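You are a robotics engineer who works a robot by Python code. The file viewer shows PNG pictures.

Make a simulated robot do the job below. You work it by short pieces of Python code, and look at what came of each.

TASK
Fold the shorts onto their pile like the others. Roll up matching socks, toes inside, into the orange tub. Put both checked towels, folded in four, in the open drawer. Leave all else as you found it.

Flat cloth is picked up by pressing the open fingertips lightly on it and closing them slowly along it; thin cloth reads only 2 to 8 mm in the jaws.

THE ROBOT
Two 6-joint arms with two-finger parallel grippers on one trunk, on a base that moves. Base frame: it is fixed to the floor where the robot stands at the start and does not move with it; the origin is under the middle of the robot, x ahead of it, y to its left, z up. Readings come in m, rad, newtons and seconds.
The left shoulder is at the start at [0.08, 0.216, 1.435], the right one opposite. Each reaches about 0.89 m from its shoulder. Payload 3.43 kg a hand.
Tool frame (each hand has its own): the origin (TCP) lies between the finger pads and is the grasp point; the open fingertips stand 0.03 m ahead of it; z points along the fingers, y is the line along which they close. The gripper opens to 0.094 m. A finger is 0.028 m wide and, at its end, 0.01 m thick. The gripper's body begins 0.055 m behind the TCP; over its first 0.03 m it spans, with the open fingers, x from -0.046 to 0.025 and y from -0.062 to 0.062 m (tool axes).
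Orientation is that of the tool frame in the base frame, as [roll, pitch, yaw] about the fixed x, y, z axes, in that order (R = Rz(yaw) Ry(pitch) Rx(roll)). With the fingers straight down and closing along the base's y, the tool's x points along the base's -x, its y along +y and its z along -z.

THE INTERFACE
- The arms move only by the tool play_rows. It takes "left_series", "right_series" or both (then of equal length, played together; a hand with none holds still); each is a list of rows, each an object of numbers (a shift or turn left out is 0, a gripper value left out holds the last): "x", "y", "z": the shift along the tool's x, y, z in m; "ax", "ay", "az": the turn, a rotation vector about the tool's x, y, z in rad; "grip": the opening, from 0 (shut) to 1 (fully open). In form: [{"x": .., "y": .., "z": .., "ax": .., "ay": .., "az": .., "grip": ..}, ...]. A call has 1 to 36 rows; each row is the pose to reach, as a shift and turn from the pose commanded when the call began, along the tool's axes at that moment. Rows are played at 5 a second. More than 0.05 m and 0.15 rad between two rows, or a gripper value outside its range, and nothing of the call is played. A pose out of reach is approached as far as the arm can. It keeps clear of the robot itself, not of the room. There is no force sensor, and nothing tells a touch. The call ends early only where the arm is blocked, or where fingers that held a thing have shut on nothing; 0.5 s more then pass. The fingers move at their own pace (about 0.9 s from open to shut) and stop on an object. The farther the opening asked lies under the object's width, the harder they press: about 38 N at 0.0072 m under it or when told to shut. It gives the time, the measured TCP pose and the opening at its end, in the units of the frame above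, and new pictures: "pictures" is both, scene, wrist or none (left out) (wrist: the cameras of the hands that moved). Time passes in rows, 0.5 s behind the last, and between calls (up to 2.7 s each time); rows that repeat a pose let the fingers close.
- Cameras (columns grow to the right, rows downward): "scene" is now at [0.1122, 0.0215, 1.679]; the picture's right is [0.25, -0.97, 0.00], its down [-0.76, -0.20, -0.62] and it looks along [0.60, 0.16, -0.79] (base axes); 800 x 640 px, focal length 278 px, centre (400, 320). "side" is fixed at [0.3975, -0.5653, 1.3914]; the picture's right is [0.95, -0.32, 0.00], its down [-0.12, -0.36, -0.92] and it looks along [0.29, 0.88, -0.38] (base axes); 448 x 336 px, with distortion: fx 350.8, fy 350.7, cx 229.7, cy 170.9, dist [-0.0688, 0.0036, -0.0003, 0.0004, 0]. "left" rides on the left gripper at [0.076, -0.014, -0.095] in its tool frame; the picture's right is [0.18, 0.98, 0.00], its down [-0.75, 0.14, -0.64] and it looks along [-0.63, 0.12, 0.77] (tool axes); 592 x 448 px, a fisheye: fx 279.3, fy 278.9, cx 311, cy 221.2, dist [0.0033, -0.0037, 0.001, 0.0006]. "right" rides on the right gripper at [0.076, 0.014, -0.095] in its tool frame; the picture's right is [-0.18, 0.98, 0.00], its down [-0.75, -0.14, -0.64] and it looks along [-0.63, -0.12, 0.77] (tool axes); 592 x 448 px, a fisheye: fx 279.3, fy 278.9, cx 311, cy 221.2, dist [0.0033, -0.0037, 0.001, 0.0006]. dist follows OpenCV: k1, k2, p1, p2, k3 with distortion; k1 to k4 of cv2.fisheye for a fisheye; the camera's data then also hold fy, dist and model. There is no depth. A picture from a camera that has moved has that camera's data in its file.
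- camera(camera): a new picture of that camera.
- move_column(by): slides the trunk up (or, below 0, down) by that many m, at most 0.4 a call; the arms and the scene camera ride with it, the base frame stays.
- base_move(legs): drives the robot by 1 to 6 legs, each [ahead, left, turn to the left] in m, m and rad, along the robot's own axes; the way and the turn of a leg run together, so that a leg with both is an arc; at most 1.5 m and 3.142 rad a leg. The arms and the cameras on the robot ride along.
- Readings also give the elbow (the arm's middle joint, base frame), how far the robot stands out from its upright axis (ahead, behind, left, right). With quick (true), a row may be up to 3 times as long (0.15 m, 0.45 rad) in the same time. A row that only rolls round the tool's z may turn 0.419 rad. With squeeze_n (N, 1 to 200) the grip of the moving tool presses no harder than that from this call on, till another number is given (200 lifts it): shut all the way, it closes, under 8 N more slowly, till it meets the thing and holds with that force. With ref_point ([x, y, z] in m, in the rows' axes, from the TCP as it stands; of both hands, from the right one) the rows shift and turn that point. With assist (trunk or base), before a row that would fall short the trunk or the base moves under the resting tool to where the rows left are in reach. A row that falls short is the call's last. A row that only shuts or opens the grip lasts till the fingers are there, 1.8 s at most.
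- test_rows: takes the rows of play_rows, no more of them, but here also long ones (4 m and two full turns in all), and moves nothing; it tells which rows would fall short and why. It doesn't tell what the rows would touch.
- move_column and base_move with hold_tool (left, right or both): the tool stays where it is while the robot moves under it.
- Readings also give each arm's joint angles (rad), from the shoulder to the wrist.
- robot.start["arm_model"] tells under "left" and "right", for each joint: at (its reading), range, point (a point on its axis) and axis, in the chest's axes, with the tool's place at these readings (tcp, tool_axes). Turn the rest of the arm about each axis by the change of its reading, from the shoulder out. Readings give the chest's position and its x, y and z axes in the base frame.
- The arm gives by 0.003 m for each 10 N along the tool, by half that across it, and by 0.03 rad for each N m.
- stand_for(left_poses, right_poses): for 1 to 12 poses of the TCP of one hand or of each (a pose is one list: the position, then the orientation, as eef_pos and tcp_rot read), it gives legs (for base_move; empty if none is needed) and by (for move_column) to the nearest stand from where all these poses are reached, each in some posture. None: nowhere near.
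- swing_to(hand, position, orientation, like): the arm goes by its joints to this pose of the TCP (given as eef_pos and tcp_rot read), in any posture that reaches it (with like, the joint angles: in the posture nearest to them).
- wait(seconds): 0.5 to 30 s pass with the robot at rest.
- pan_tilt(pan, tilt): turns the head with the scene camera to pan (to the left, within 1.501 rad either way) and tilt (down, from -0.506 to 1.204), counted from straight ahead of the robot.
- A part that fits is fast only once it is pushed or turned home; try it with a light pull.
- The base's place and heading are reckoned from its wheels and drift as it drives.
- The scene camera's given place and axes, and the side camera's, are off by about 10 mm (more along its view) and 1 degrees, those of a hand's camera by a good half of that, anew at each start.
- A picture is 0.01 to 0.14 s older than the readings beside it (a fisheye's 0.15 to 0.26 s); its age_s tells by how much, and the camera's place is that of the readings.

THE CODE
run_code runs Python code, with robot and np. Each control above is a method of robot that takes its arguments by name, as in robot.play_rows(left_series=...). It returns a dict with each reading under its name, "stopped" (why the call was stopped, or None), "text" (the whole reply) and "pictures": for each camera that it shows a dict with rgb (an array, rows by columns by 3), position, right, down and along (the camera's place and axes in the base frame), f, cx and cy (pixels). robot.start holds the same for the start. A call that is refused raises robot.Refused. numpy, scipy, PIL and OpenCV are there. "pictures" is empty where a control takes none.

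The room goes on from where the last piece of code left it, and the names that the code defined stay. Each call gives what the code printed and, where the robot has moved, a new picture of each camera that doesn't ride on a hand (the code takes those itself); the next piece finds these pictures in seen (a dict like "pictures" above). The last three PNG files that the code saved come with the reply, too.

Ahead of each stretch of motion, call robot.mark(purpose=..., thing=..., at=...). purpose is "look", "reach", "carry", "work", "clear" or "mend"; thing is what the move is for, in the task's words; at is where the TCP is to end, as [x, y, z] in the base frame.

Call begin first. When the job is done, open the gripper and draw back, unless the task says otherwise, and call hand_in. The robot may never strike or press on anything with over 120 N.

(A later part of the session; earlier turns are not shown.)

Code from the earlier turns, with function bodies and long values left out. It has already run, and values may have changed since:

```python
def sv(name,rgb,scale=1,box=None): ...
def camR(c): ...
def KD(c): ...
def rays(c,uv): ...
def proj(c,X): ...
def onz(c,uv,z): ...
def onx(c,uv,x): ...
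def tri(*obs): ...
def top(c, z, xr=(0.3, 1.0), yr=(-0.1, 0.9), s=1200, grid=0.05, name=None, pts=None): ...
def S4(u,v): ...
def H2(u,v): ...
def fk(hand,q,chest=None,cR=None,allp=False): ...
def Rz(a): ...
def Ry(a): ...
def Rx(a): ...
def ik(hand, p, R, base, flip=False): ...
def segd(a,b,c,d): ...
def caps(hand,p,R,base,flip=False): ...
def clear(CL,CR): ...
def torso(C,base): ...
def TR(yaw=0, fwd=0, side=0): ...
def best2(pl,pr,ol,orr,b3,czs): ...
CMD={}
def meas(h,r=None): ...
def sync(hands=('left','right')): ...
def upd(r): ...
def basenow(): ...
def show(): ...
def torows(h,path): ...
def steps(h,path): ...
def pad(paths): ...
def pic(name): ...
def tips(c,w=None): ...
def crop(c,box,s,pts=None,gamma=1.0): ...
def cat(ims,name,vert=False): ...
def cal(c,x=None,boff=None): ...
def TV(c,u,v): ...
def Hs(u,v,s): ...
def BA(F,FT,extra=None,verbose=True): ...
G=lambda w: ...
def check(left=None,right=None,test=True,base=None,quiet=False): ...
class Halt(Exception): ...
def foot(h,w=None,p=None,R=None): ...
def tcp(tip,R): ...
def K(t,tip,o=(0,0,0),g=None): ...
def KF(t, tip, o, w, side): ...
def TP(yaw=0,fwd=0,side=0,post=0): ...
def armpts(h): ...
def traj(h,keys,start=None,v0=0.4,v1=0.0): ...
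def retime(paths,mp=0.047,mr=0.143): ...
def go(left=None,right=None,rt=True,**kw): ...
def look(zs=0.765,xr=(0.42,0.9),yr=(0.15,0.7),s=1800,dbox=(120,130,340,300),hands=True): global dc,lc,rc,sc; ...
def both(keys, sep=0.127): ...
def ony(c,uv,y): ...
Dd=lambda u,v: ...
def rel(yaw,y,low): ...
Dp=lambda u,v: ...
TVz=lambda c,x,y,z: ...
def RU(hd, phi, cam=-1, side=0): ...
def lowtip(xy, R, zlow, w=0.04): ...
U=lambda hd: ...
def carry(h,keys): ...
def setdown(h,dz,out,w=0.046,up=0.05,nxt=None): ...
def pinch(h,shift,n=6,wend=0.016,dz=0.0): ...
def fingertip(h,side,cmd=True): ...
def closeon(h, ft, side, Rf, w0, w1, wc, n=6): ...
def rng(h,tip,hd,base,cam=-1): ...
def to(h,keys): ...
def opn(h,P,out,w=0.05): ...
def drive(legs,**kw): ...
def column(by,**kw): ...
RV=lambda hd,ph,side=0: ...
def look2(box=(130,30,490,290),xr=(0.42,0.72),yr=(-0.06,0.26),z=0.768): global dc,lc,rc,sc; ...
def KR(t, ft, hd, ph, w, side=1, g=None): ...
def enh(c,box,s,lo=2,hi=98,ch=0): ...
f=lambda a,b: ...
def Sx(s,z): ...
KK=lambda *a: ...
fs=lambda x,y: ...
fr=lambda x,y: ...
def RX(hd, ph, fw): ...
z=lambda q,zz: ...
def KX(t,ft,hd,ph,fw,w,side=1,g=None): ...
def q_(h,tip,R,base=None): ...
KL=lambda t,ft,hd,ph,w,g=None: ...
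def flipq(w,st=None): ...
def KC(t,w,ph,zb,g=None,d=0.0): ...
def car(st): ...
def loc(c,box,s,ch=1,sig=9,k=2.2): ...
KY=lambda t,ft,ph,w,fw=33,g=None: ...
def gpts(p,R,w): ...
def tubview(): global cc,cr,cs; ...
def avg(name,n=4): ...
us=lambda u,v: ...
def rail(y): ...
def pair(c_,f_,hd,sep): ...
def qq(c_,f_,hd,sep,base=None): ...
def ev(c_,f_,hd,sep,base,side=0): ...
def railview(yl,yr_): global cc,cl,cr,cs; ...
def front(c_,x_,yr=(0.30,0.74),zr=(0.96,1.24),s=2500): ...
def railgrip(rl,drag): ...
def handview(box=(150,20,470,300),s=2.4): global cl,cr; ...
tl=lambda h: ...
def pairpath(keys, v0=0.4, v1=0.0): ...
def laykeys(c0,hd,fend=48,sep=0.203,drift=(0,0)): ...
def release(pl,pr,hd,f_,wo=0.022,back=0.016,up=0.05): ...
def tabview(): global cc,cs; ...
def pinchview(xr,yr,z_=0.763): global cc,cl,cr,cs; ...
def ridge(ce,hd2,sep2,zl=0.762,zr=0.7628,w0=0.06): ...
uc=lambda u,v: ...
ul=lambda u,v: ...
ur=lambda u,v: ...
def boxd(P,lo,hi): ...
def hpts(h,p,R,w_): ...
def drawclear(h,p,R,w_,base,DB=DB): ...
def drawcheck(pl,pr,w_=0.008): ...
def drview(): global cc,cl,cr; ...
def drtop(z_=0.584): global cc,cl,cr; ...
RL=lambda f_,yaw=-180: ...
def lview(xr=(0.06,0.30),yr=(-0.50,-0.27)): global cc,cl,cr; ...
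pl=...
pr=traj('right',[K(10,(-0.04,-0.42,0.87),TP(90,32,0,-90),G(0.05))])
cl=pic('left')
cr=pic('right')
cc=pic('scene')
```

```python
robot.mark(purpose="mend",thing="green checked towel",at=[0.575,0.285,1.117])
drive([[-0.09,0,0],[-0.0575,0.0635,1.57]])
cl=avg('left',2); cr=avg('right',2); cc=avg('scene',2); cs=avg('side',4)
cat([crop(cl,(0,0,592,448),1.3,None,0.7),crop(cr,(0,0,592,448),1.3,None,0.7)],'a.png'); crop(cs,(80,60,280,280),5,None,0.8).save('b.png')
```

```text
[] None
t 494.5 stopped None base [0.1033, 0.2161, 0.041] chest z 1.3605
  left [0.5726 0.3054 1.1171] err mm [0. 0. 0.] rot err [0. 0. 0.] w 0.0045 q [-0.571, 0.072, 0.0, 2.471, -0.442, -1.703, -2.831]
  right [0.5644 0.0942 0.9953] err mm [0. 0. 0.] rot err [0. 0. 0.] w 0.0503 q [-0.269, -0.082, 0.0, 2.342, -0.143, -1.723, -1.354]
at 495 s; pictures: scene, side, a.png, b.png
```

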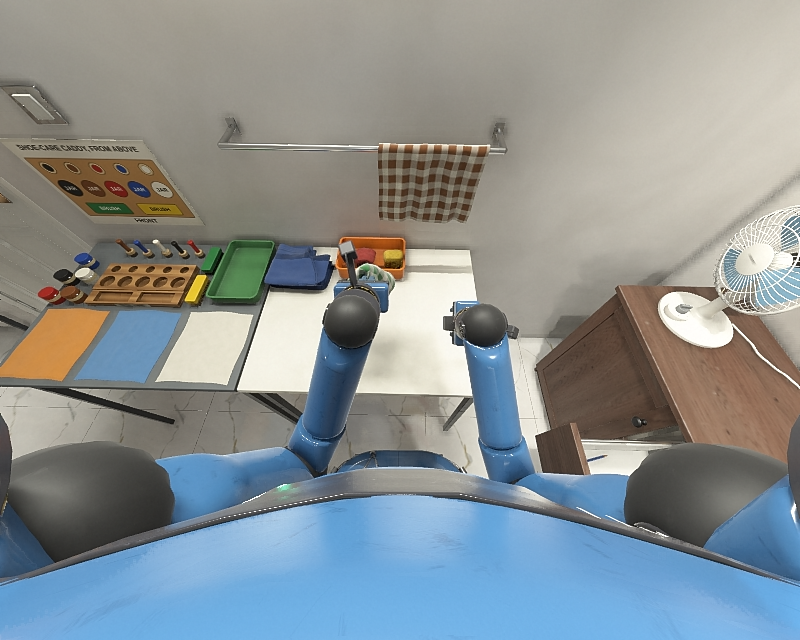

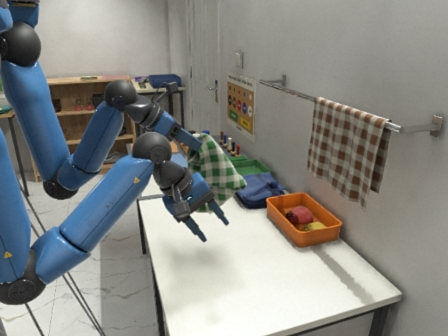

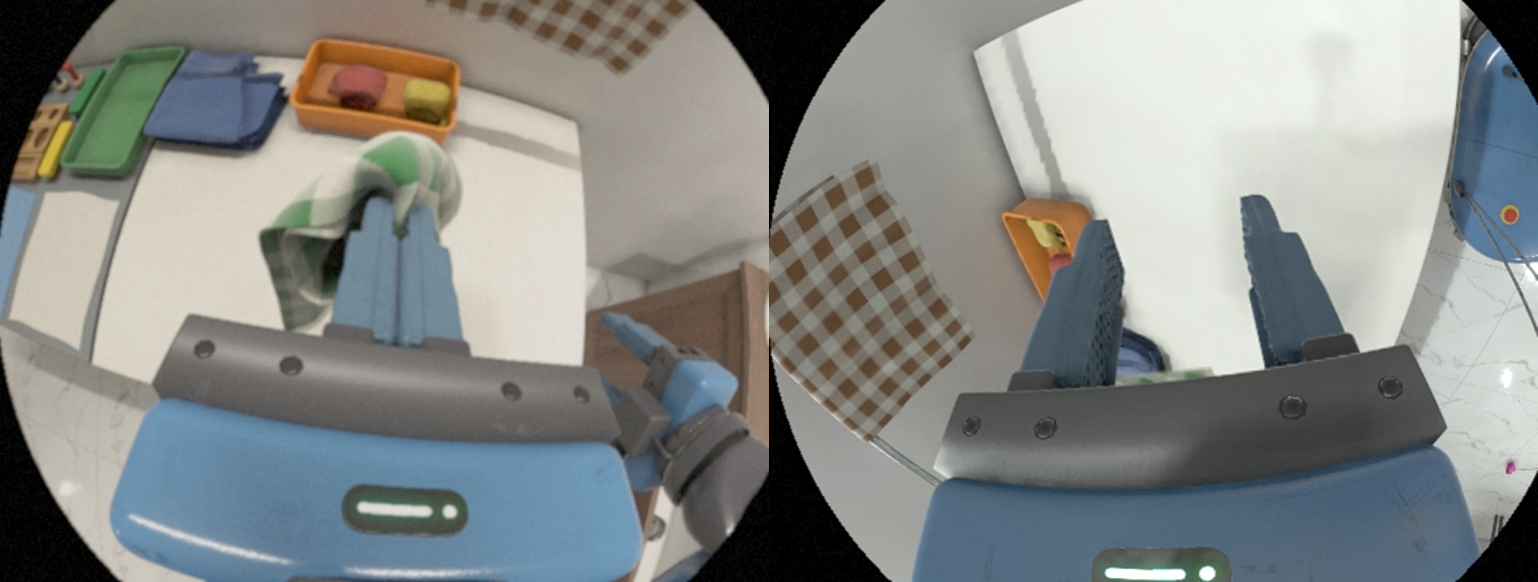

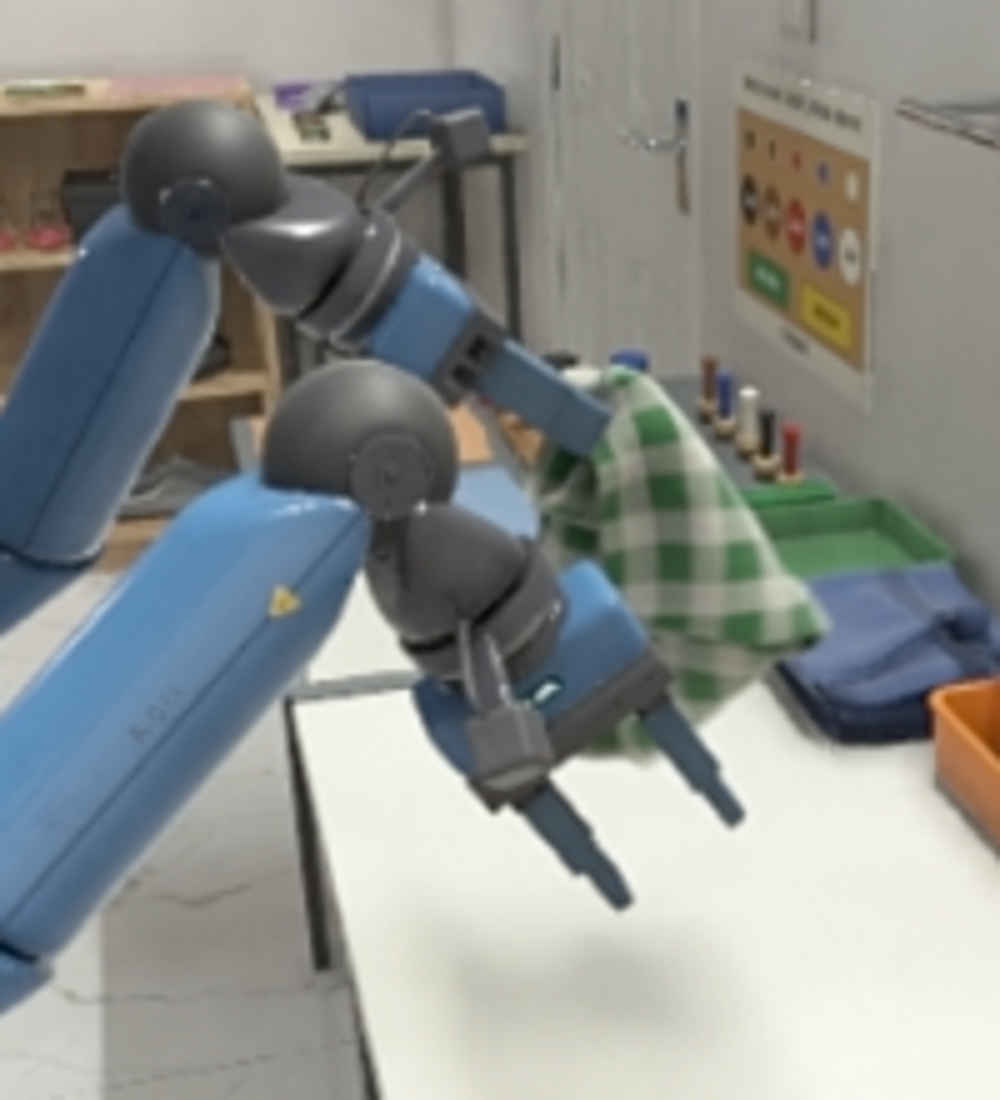

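```python
robot.mark(purpose="mend",thing="green checked towel",at=[0.54,0.13,1.0])
pr=traj('right',[K(7,(0.555,0.135,0.985),TP(90,70,0,22),G(0.09))])
go(right=pr)
cl=avg('left',2); cr=avg('right',3); cc=avg('scene',2); cs=avg('side',4)
crop(cr,(60,40,560,320),3,None,0.7).save('a.png'); crop(cs,(140,100,280,240),7,None,0.8).save('b.png')
```

```text
rows 8 {'right': (0.0078, 0.126)} arms/torso/joint margin/short [0.095 0.023 0.159 0.   ]
every row is in reach
t 497.3 stopped None base [0.1033, 0.2162, 0.041] chest z 1.3605
  left [0.572  0.3056 1.1173] err mm [-0.6  0.2  0.2] rot err [0. 0. 0.] w 0.0045 q [-0.569, 0.072, 0.0, 2.471, -0.442, -1.703, -2.831]
  right [0.5276 0.1243 0.9956] err mm [-1.3 -0.1  0.3] rot err [ 0.004 -0.    -0.005] w 0.0902 q [-0.255, -0.543, 0.0, 2.339, 0.14, -0.578, -1.712]
wall 11.1
at 498 s; pictures: scene, side, a.png, b.png
```

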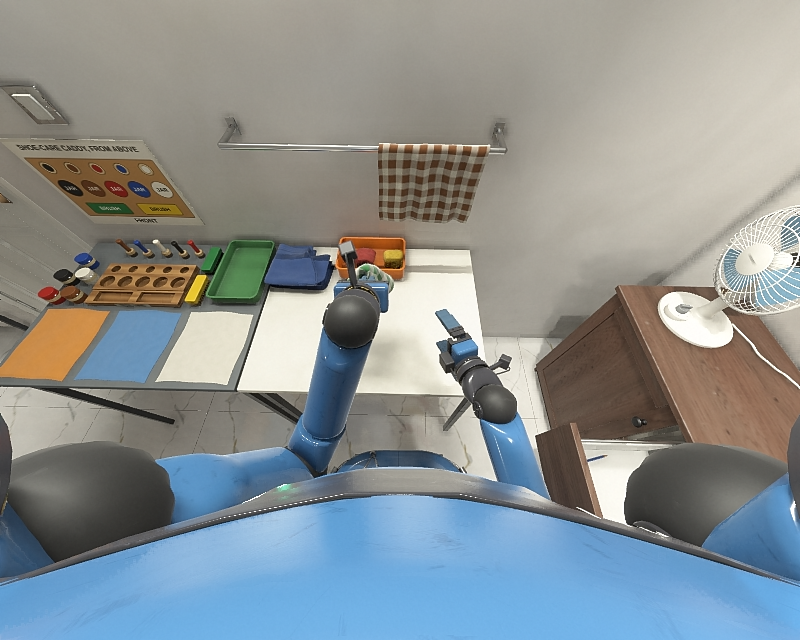

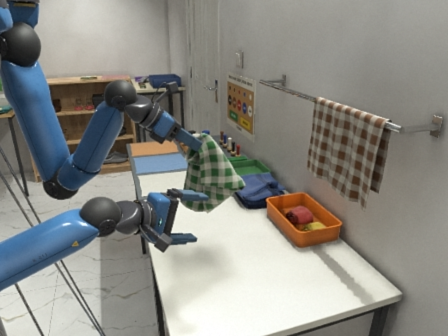

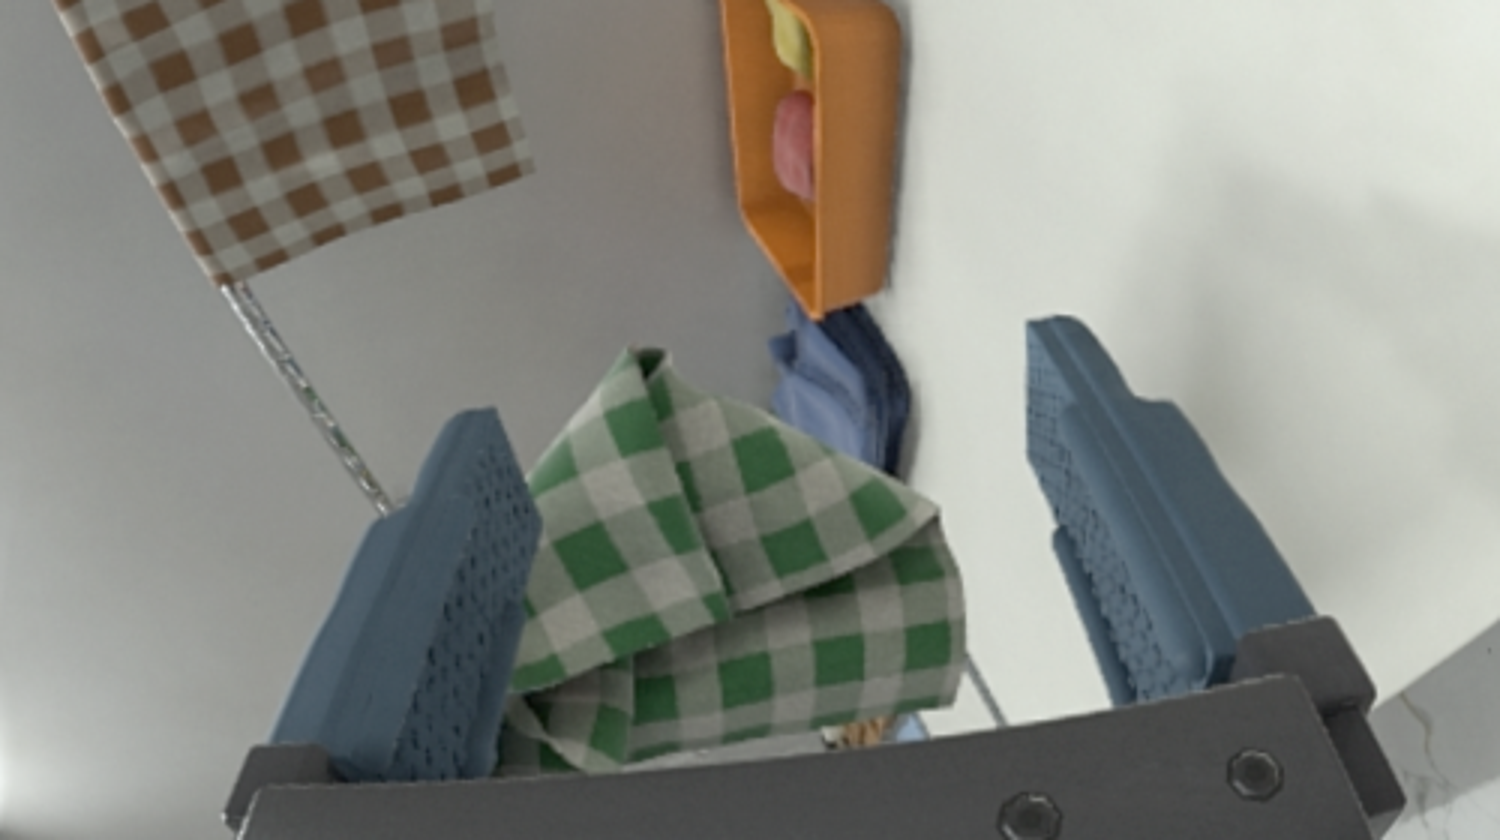

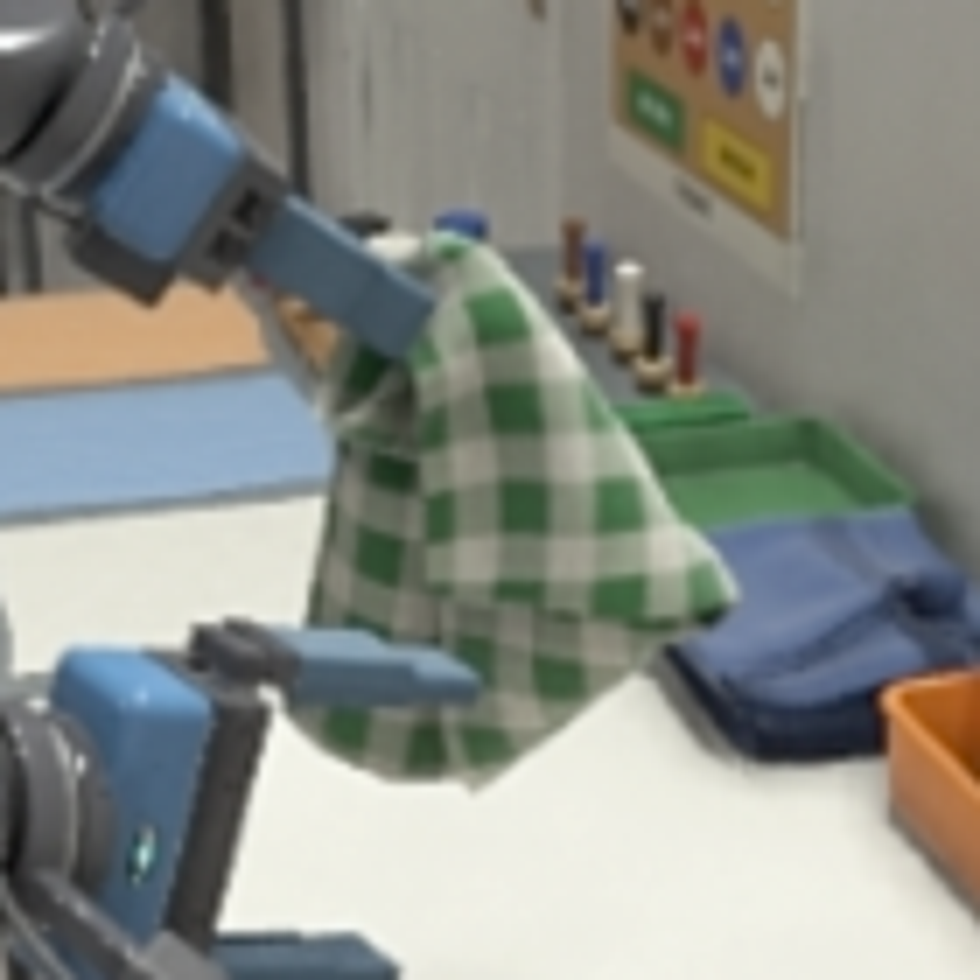

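```python
S_,R_,L_,C_=cal(cs),cal(cr),cal(cl),cal(cc)
pts=foot('left')+foot('right')
crop(cs,(140,100,280,260),6.5,proj(S_,pts),0.8).save('b.png')
cr=avg('right',8)
cat([crop(cr,(240,140,390,300),5,None,0.7),loc(cr,(270,205,340,285),10,sig=10)],'a.png')
us=lambda u,v:(S_,(140+u/7-.5,100+v/7-.5)); ur=lambda u,v:(R_,(60+u/3-.5,40+v/3-.5))
print('B',tri(us(735,605),ur(645,350)),'C',tri(us(435,592),ur(730,612)),'D',tri(us(472,790),ur(940,512)))
print('tub near-right rim corner etc: scene',onz(C_,[(404,268),(336,267)],0.818).round(3),'table corners',onz(C_,[(471,251),(238,390)],0.7595).round(3))
```

```text
B (array([0.7211, 0.2811, 0.9765]), [0.0035, 0.0035]) C (array([0.6035, 0.3041, 0.9867]), [0.0024, 0.0024]) D (array([0.6247, 0.3344, 0.88  ]), [0.0031, 0.0031])
tub near-right rim corner etc: scene [[0.884 0.232 0.818]
 [0.876 0.476 0.818]] table corners [[ 1.039 -0.033  0.759]
 [ 0.436  0.708  0.76 ]]
at 498 s; pictures: b.png, a.png
```

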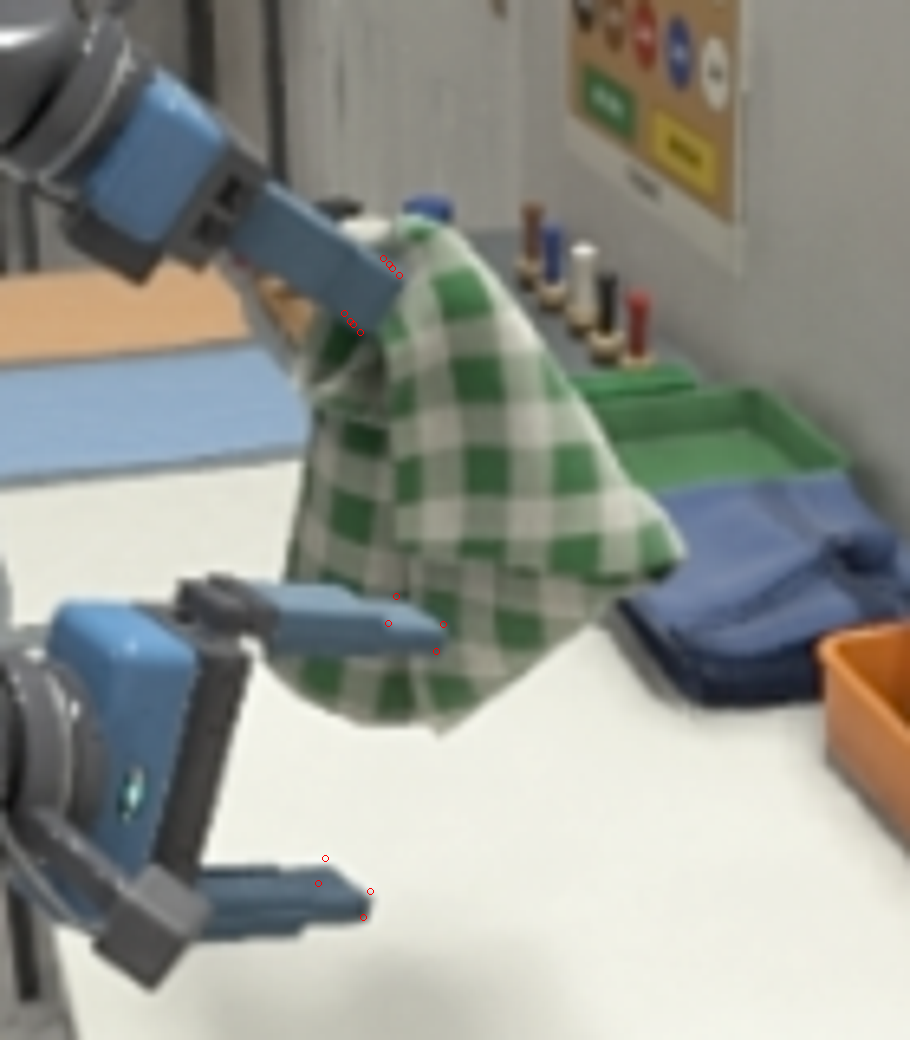

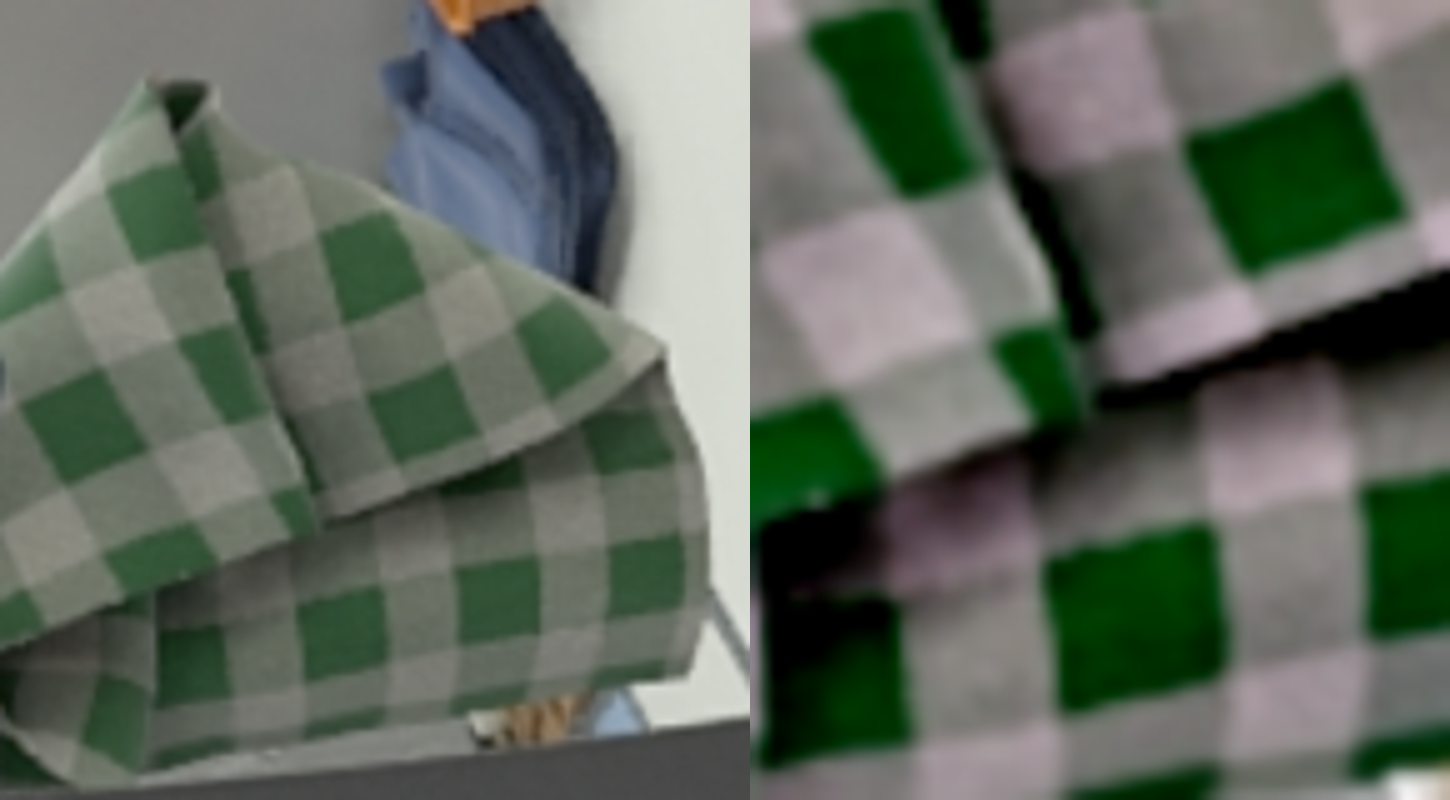

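```python
ul=lambda u,v:(L_,(u/1.3-.5,v/1.3-.5))
print('E',tri(ur(952,703),ul(287,326)),'TL corner',tri(ur(625,770),ul(262,236)),tri(ur(625,770),us(335,440)))
print(proj(R_,[[0.607,0.311,0.955],[0.614,0.32,0.92]]).round(1), np.array([[800,587],[875,555]])/3+[60,40])
b=basenow(); CL=caps('left',*CMD['left'],b,False)[0]
for z_ in(0.953,1.005):
  for f_,hd_ in((70,8),(80,8),(88,8),(80,25),(95,20)):
    R=TP(0,f_,0,hd_); C,q,sh,mar=caps('right',tcp((0.632,0.311,z_),R),R,b,False)
    print(z_,f_,hd_,q.round(2),sh,round(mar,2),'torso',round(torso(C,b),3),'arms',round(clear(CL,C),3),'elbow',C[0][1].round(2))
```

```text
E (array([0.5569, 0.3814, 0.905 ]), [0.0037, 0.0037]) TL corner (array([0.5894, 0.3786, 1.0534]), [0.0077, 0.0077]) (array([0.5694, 0.3268, 1.0459]), [0.0035, 0.0035])
[[327.7 231.4]
 [351.5 219.8]] [[326.66666667 235.66666667]
 [351.66666667 225.        ]]
0.953 70 8 [-0.85 -0.01  0.    1.8  -0.92 -0.94  0.98] 0 0.76 torso 0.01 arms 0.038 elbow [0.21 0.03 1.  ]
0.953 80 8 [-0.88 -0.03  0.    1.71 -1.23 -0.82  1.26] 0 0.86 torso 0.009 arms 0.058 elbow [0.21 0.02 1.  ]
0.953 88 8 [-0.88 -0.03  0.    1.61 -1.52 -0.79  1.53] 0 0.96 torso 0.009 arms 0.077 elbow [0.21 0.02 1.  ]
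0.953 80 25 [-0.7  -0.13  0.    1.81 -0.82 -0.41  0.83] 0 0.76 torso 0.021 arms 0.091 elbow [ 0.19 -0.    1.  ]
0.953 95 20 [-0.76 -0.1   0.    1.58 -1.93 -0.48  1.93] 0 0.93 torso 0.017 arms 0.115 elbow [0.19 0.01 1.  ]
1.005 70 8 [-0.85  0.02  0.    1.94 -0.84 -1.04  0.83] 0 0.63 torso 0.01 arms 0.004 elbow [0.22 0.04 1.  ]
1.005 80 8 [-0.88 -0.02  0.    1.86 -1.1  -0.89  1.06] 0 0.71 torso 0.008 arms 0.024 elbow [0.21 0.03 1.  ]
1.005 88 8 [-0.88 -0.04  0.    1.77 -1.36 -0.81  1.31] 0 0.79 torso 0.008 arms 0.044 elbow [0.21 0.02 1.  ]
1.005 80 25 [-0.7  -0.12  0.    1.96 -0.61 -0.54  0.6 ] 0 0.61 torso 0.021 arms 0.047 elbow [0.19 0.   1.  ]
1.005 95 20 [-0.76 -0.12  0.    1.76 -1.61 -0.45  1.57] 0 0.8 torso 0.017 arms 0.064 elbow [0.19 0.   1.  ]
at 498 s; pictures: none, as the robot has not moved
```

```python
RG=TP(0,82,0,12)
robot.mark(purpose="mend",thing="green checked towel",at=[0.60,0.307,0.958])
pr=traj('right',[K(6,(0.552,0.225,0.97),TP(42,77,0,18),G(0.06)),K(12,(0.575,0.301,0.96),RG,G(0.042))])
go(right=pr)
def airview():
    global cl,cr,cc,cs
    cr=avg('right',2); cs=avg('side',3); cl=pic('left'); cc=pic('scene')
    crop(cr,(100,0,520,320),3,None,0.6).save('a.png'); crop(cs,(140,90,280,250),6,None,0.8).save('b.png')
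airview()
```

```text
rows 13 {'right': (0.0157, 0.141)} arms/torso/joint margin/short [ 0.048 -0.001  0.248  0.   ]
every row is in reach
t 500.6 stopped None base [0.1033, 0.2162, 0.041] chest z 1.3605
  left [0.572  0.3056 1.1173] err mm [-0.6  0.2  0.2] rot err [0. 0. 0.] w 0.0045 q [-0.569, 0.072, 0.0, 2.471, -0.442, -1.703, -2.831]
  right [0.5451 0.2956 0.9644] err mm [-0.8  0.8  0.2] rot err [-0.003  0.002 -0.003] w 0.042 q [-0.977, -0.178, 0.0, 1.852, -1.285, -0.848, 1.299]
wall 15.2
at 501 s; pictures: scene, side, a.png, b.png
```

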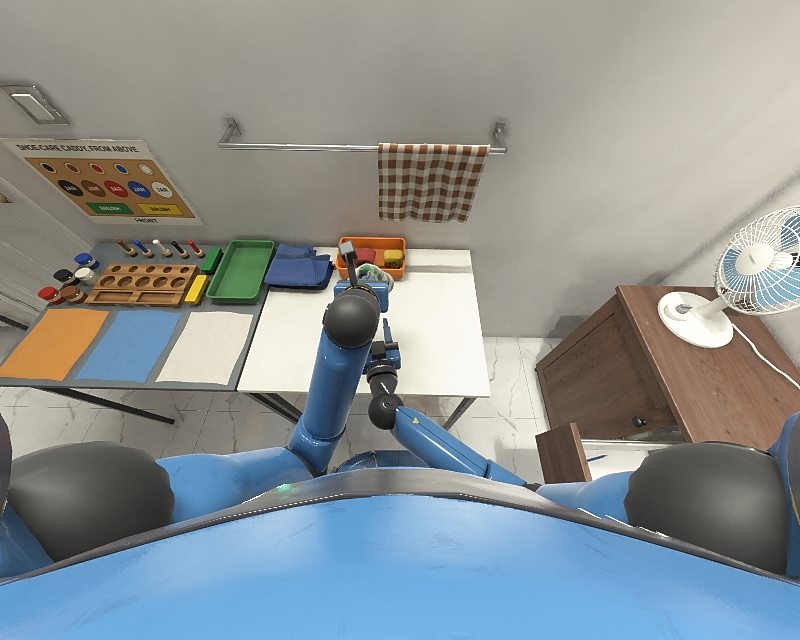

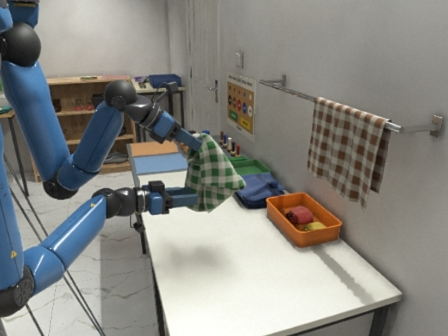

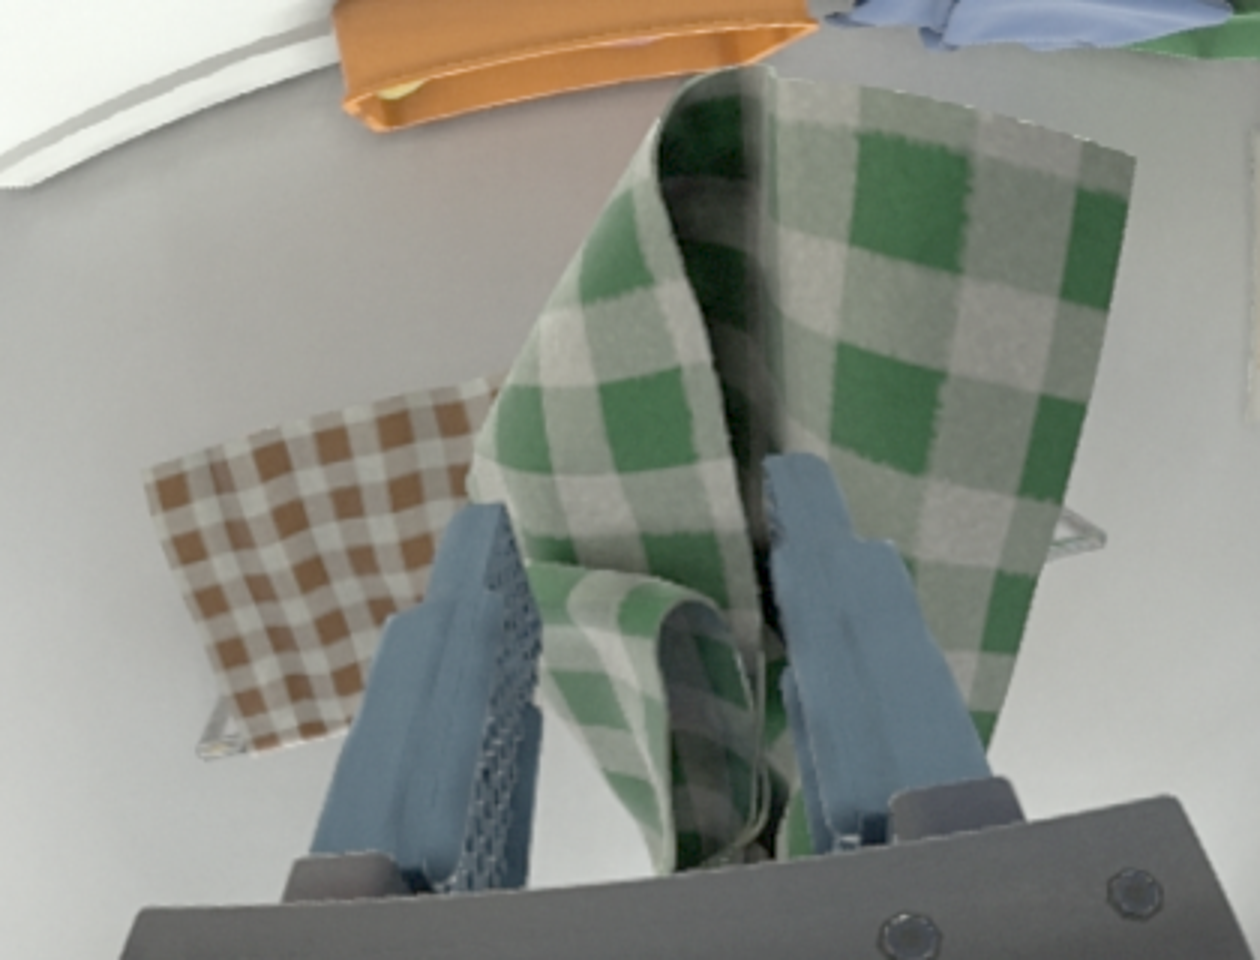

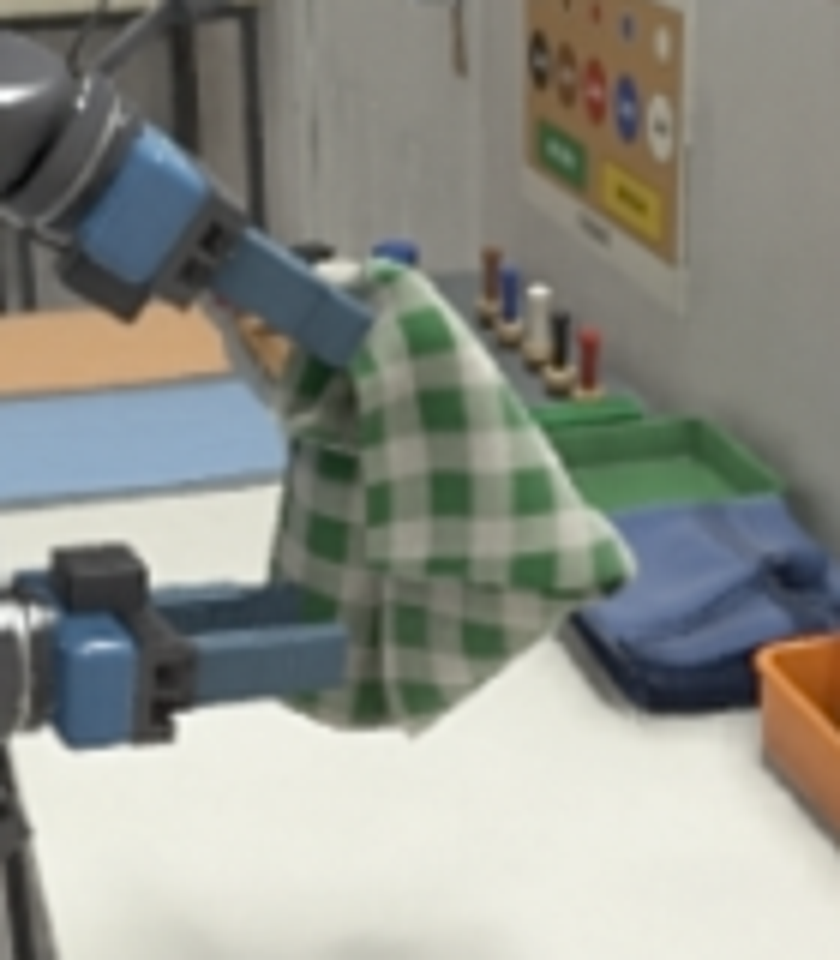

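```python
R2=cal(cr); ur2=lambda u,v:(R2,(100+u/3-.5,v/3-.5))
print('sq upper',tri(ur(775,578),ur2(697,462)),'sq lower',tri(ur(825,559),ur2(690,372)))
print('D',tri(ur(940,512),ur2(660,118)),'E',tri(ur(952,703),ur2(1137,157)))
print('panel sq',tri(ur(810,690),ur2(935,472)),tri(ur(862,683),ur2(948,375)),tri(ur(812,637),ur2(830,452)),tri(ur(862,633),ur2(835,342)))
print('top corner',tri(ur(730,612),ur2(690,600)))
print(onx(R2,[ur2(735,480)[1],ur2(748,560)[1],ur2(760,680)[1],ur2(765,800)[1],ur2(660,640)[1],ur2(665,800)[1]],0.604).round(3))
```

```text
sq upper (array([0.6165, 0.3213, 0.9627]), [0.0016, 0.0016]) sq lower (array([0.6163, 0.3225, 0.9414]), [0.0006, 0.0006])
D (array([0.6184, 0.3259, 0.8865]), [0.0, 0.0]) E (array([0.5555, 0.3901, 0.9015]), [0.001, 0.001])
panel sq (array([0.5804, 0.3609, 0.9625]), [0.0024, 0.0024]) (array([0.5738, 0.3606, 0.9412]), [0.0019, 0.0019]) (array([0.5946, 0.3434, 0.9571]), [0.0001, 0.0001]) (array([0.5892, 0.3454, 0.9353]), [0.0015, 0.0015])
top corner (array([0.6045, 0.3119, 0.9874]), [0.0003, 0.0003])
[[0.604 0.326 0.962]
 [0.604 0.326 0.981]
 [0.604 0.325 1.013]
 [0.604 0.323 1.05 ]
 [0.604 0.304 0.995]
 [0.604 0.297 1.041]]
at 501 s; pictures: none, as the robot has not moved
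```

```python
RG=TP(0,84,0,2)
pr=traj('right',[K(3,(0.592,0.3095,0.953),RG,G(0.04)),K(7,(0.628,0.3105,0.951),RG,G(0.04))])
q=pr[-1][0]; pr+=[(q+[0,0.004,0],RG,G(0.026)),(q+[0,0.008,0],RG,G(0.014)),(q+[0,0.009,0],RG,0.0)]
go(right=pr,squeeze_n=200); airview()
```

```text
rows 10 {'right': (0.012, 0.078)} arms/torso/joint margin/short [ 0.032 -0.006  0.769  0.   ]
every row is in reach
t 503.0 stopped None base [0.1033, 0.2162, 0.041] chest z 1.3605
  left [0.5721 0.3057 1.1173] err mm [-0.5  0.3  0.2] rot err [0. 0. 0.] w 0.0045 q [-0.569, 0.072, 0.0, 2.471, -0.442, -1.703, -2.831]
  right [0.5979 0.3193 0.9544] err mm [-0.3  0.8  0.3] rot err [ 0.004 -0.002 -0.003] w 0.002 q [-0.949, 0.031, 0.0, 1.58, -1.419, -0.97, 1.454]
wall 13.1
at 503 s; pictures: scene, side, a.png, b.png
```

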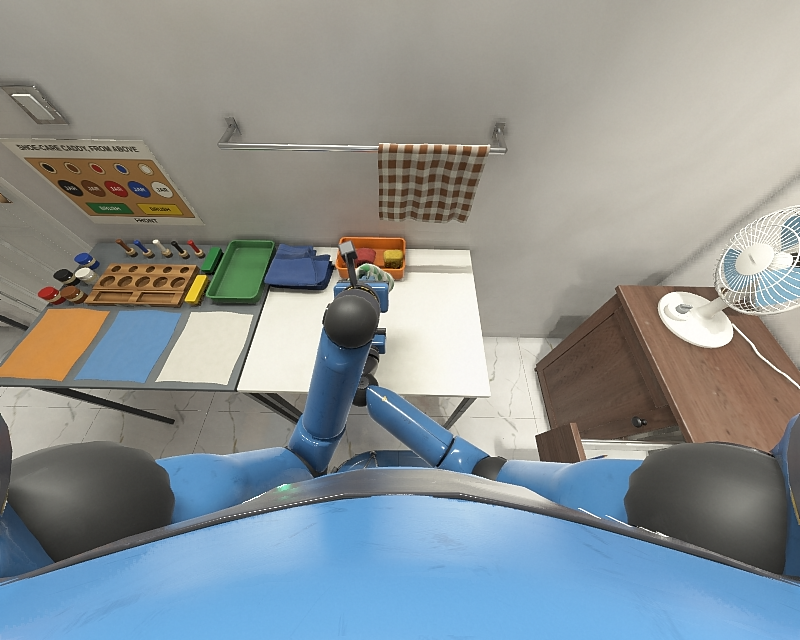

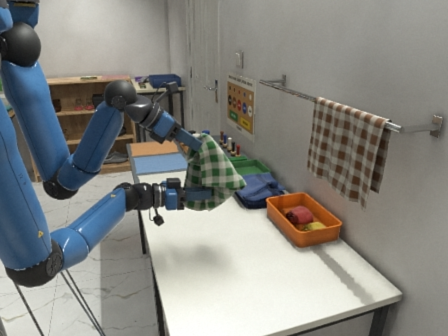

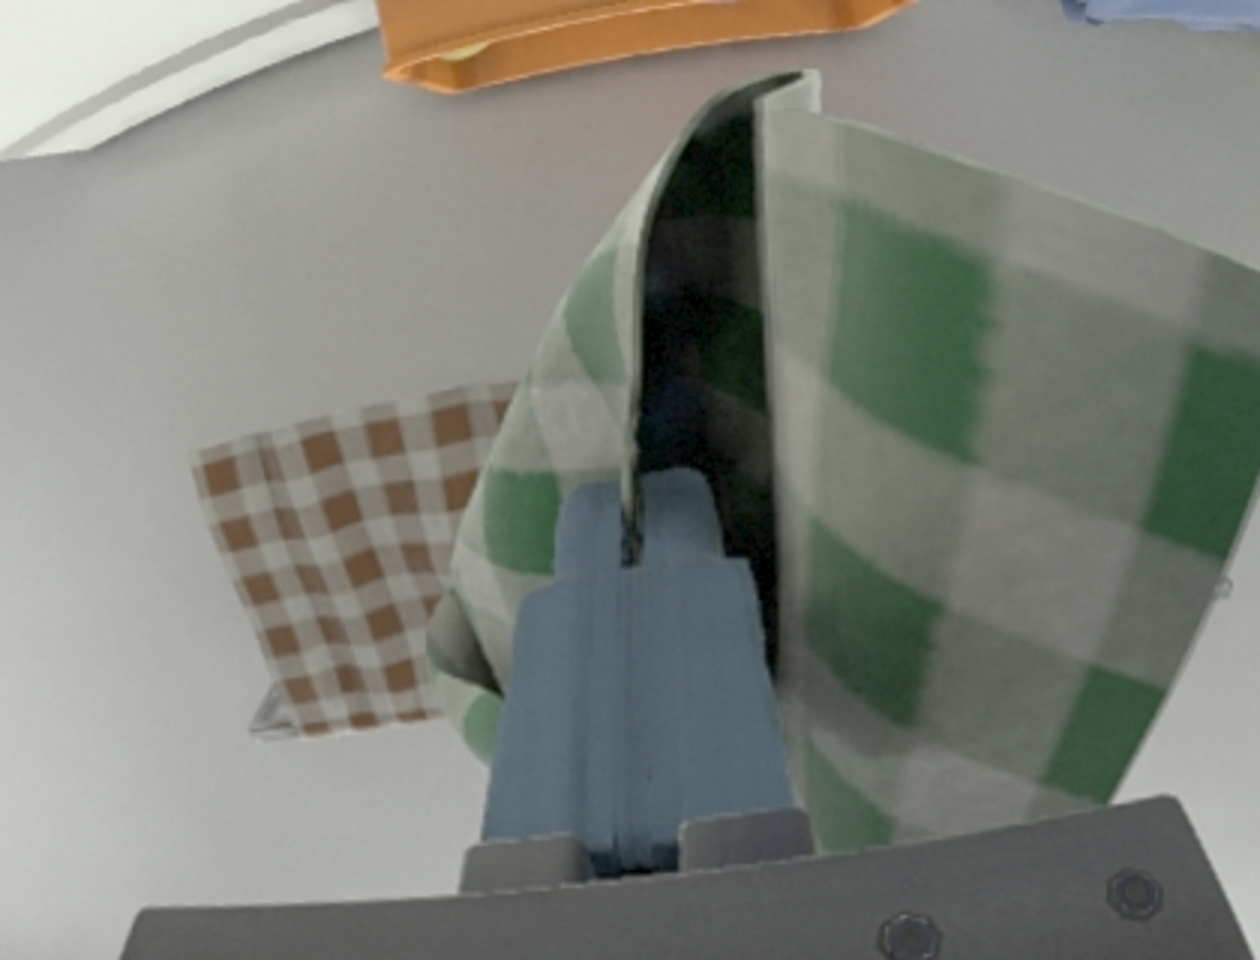

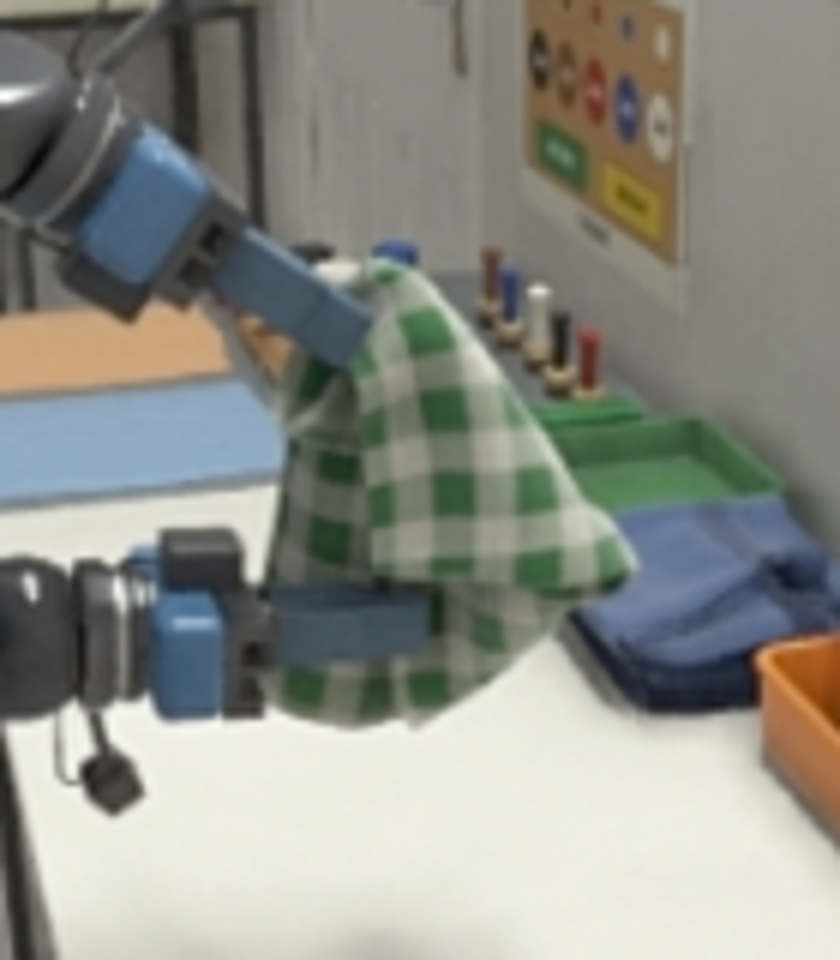

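```python
pr=traj('right',[K(6,(0.632,0.322,0.912),RG,0.0)])
try: go(right=pr)
except Halt: pass
airview()
```

```text
rows 6 {'right': (0.0091, 0.0)} arms/torso/joint margin/short [0.054 0.002 0.92  0.   ]
every row is in reach
t 505.7 stopped None base [0.1033, 0.2162, 0.041] chest z 1.3605
  left [0.5735 0.3064 1.1125] err mm [ 0.9  1.  -4.6] rot err [0.002 0.019 0.005] w 0.0045 q [-0.564, 0.075, 0.0, 2.459, -0.435, -1.714, -2.831]
  right [0.6016 0.3225 0.9217] err mm [-0.6  1.5  6.6] rot err [ 0.008 -0.024 -0.003] w 0.002 q [-0.948, 0.059, 0.0, 1.429, -1.531, -0.958, 1.623]
wall 5.3
at 506 s; pictures: scene, side, a.png, b.png
```

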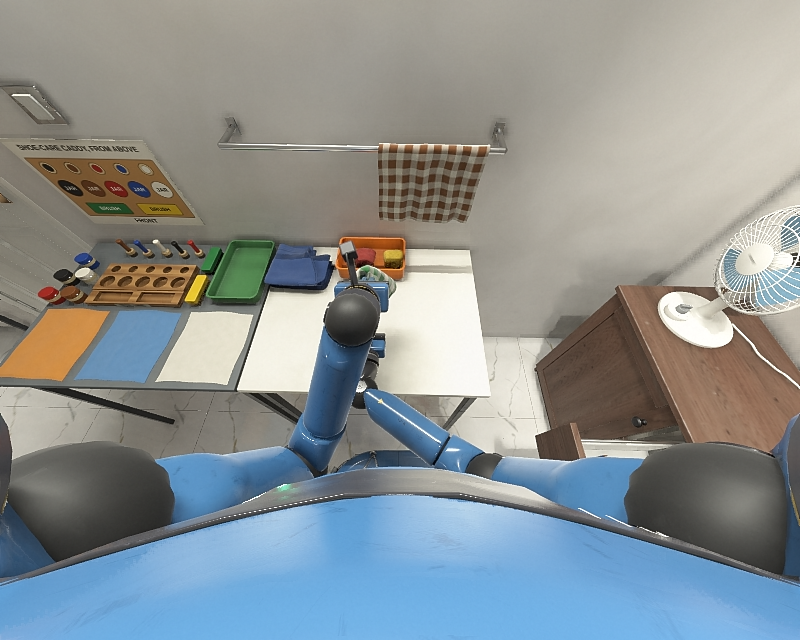

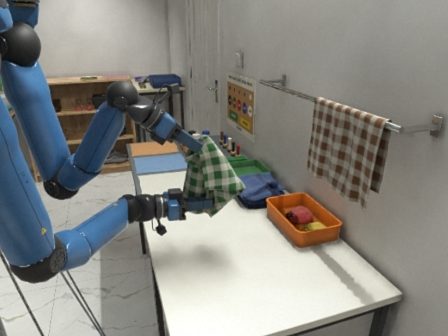

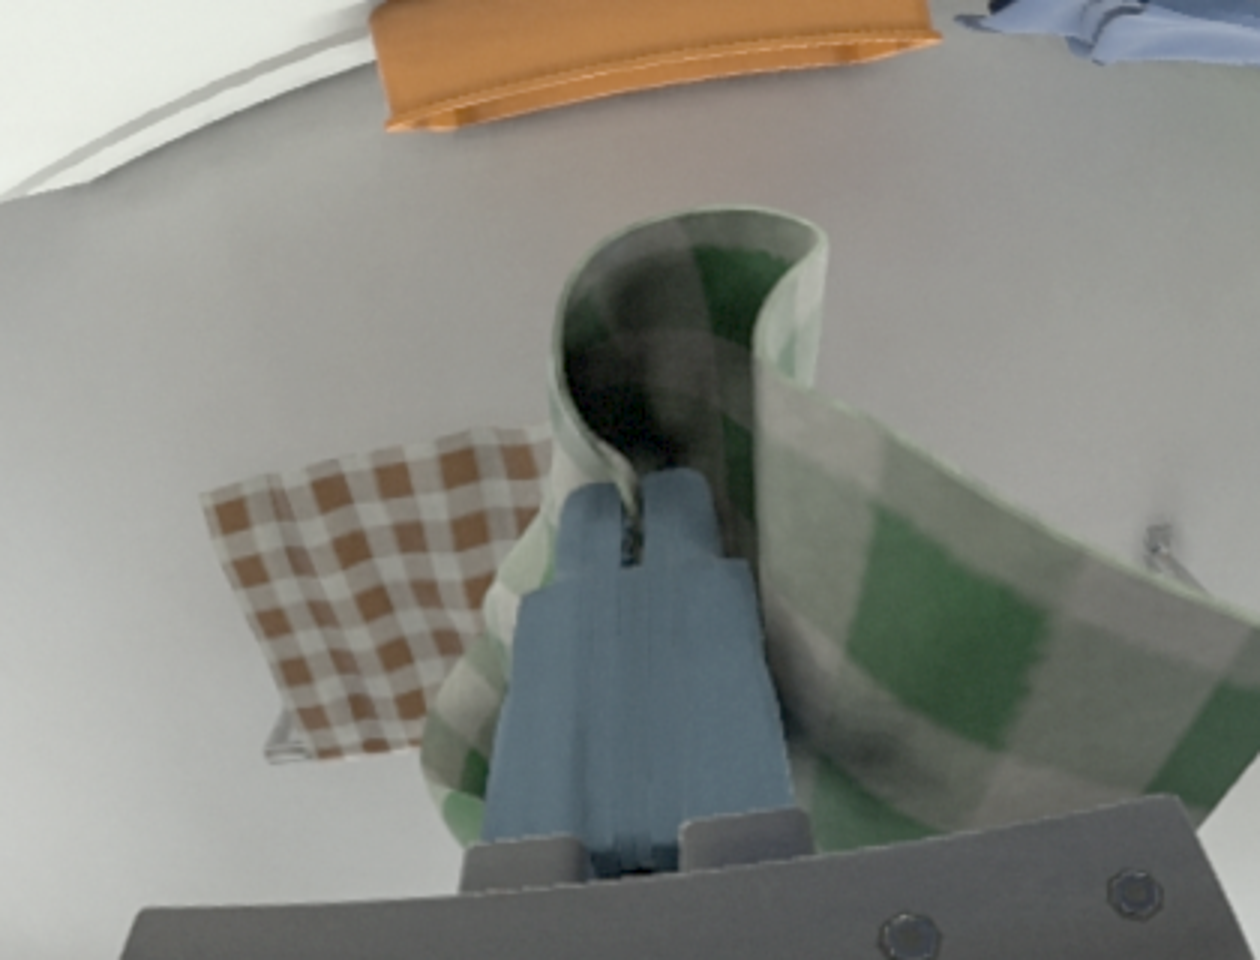

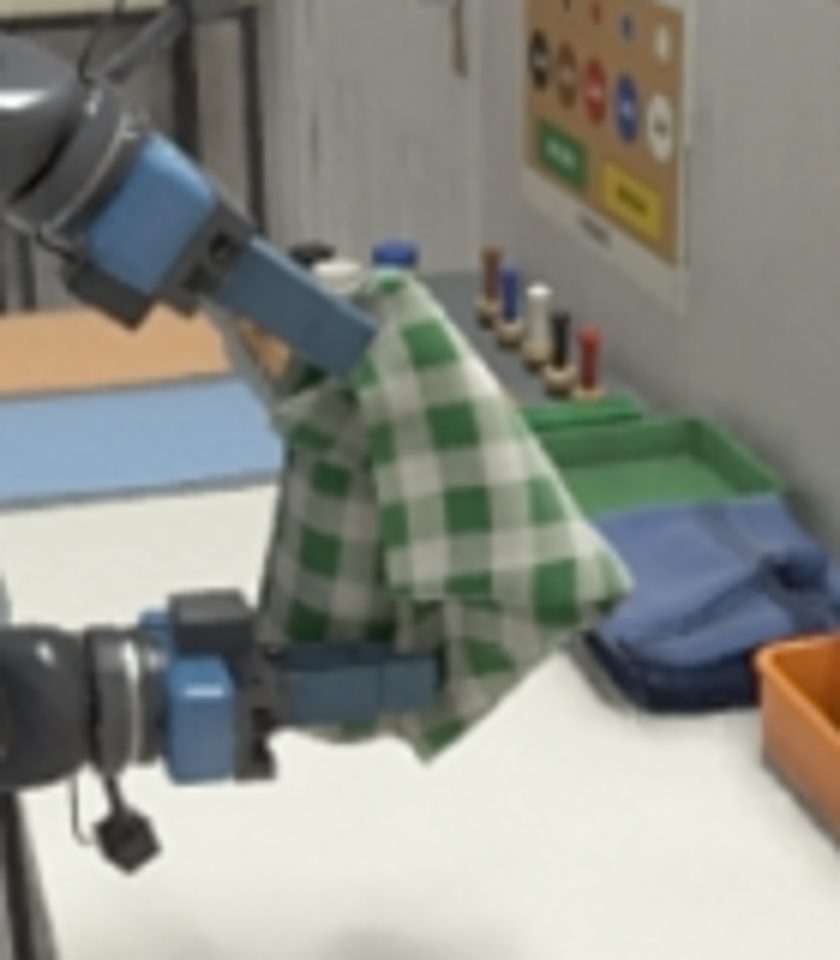

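```python
pr=traj('right',[K(5,(0.625,0.332,0.890),RG,0.0)])
try: go(right=pr)
except Halt: pass
airview()
```

```text
rows 5 {'right': (0.007, 0.0)} arms/torso/joint margin/short [ 0.074 -0.001  0.894  0.   ]
every row is in reach
t 507.2 stopped None base [0.1033, 0.2162, 0.041] chest z 1.3605
  left [0.5721 0.3057 1.1175] err mm [-0.5  0.3  0.4] rot err [0.001 0.    0.003] w 0.0037 q [-0.571, 0.072, 0.0, 2.471, -0.443, -1.703, -2.831]
  right [0.5943 0.3316 0.8931] err mm [-0.9  0.6 -0. ] rot err [ 0.004 -0.002 -0.004] w 0.002 q [-0.976, 0.087, 0.0, 1.319, -1.557, -0.981, 1.703]
wall 5.4
at 508 s; pictures: scene, side, a.png, b.png
```

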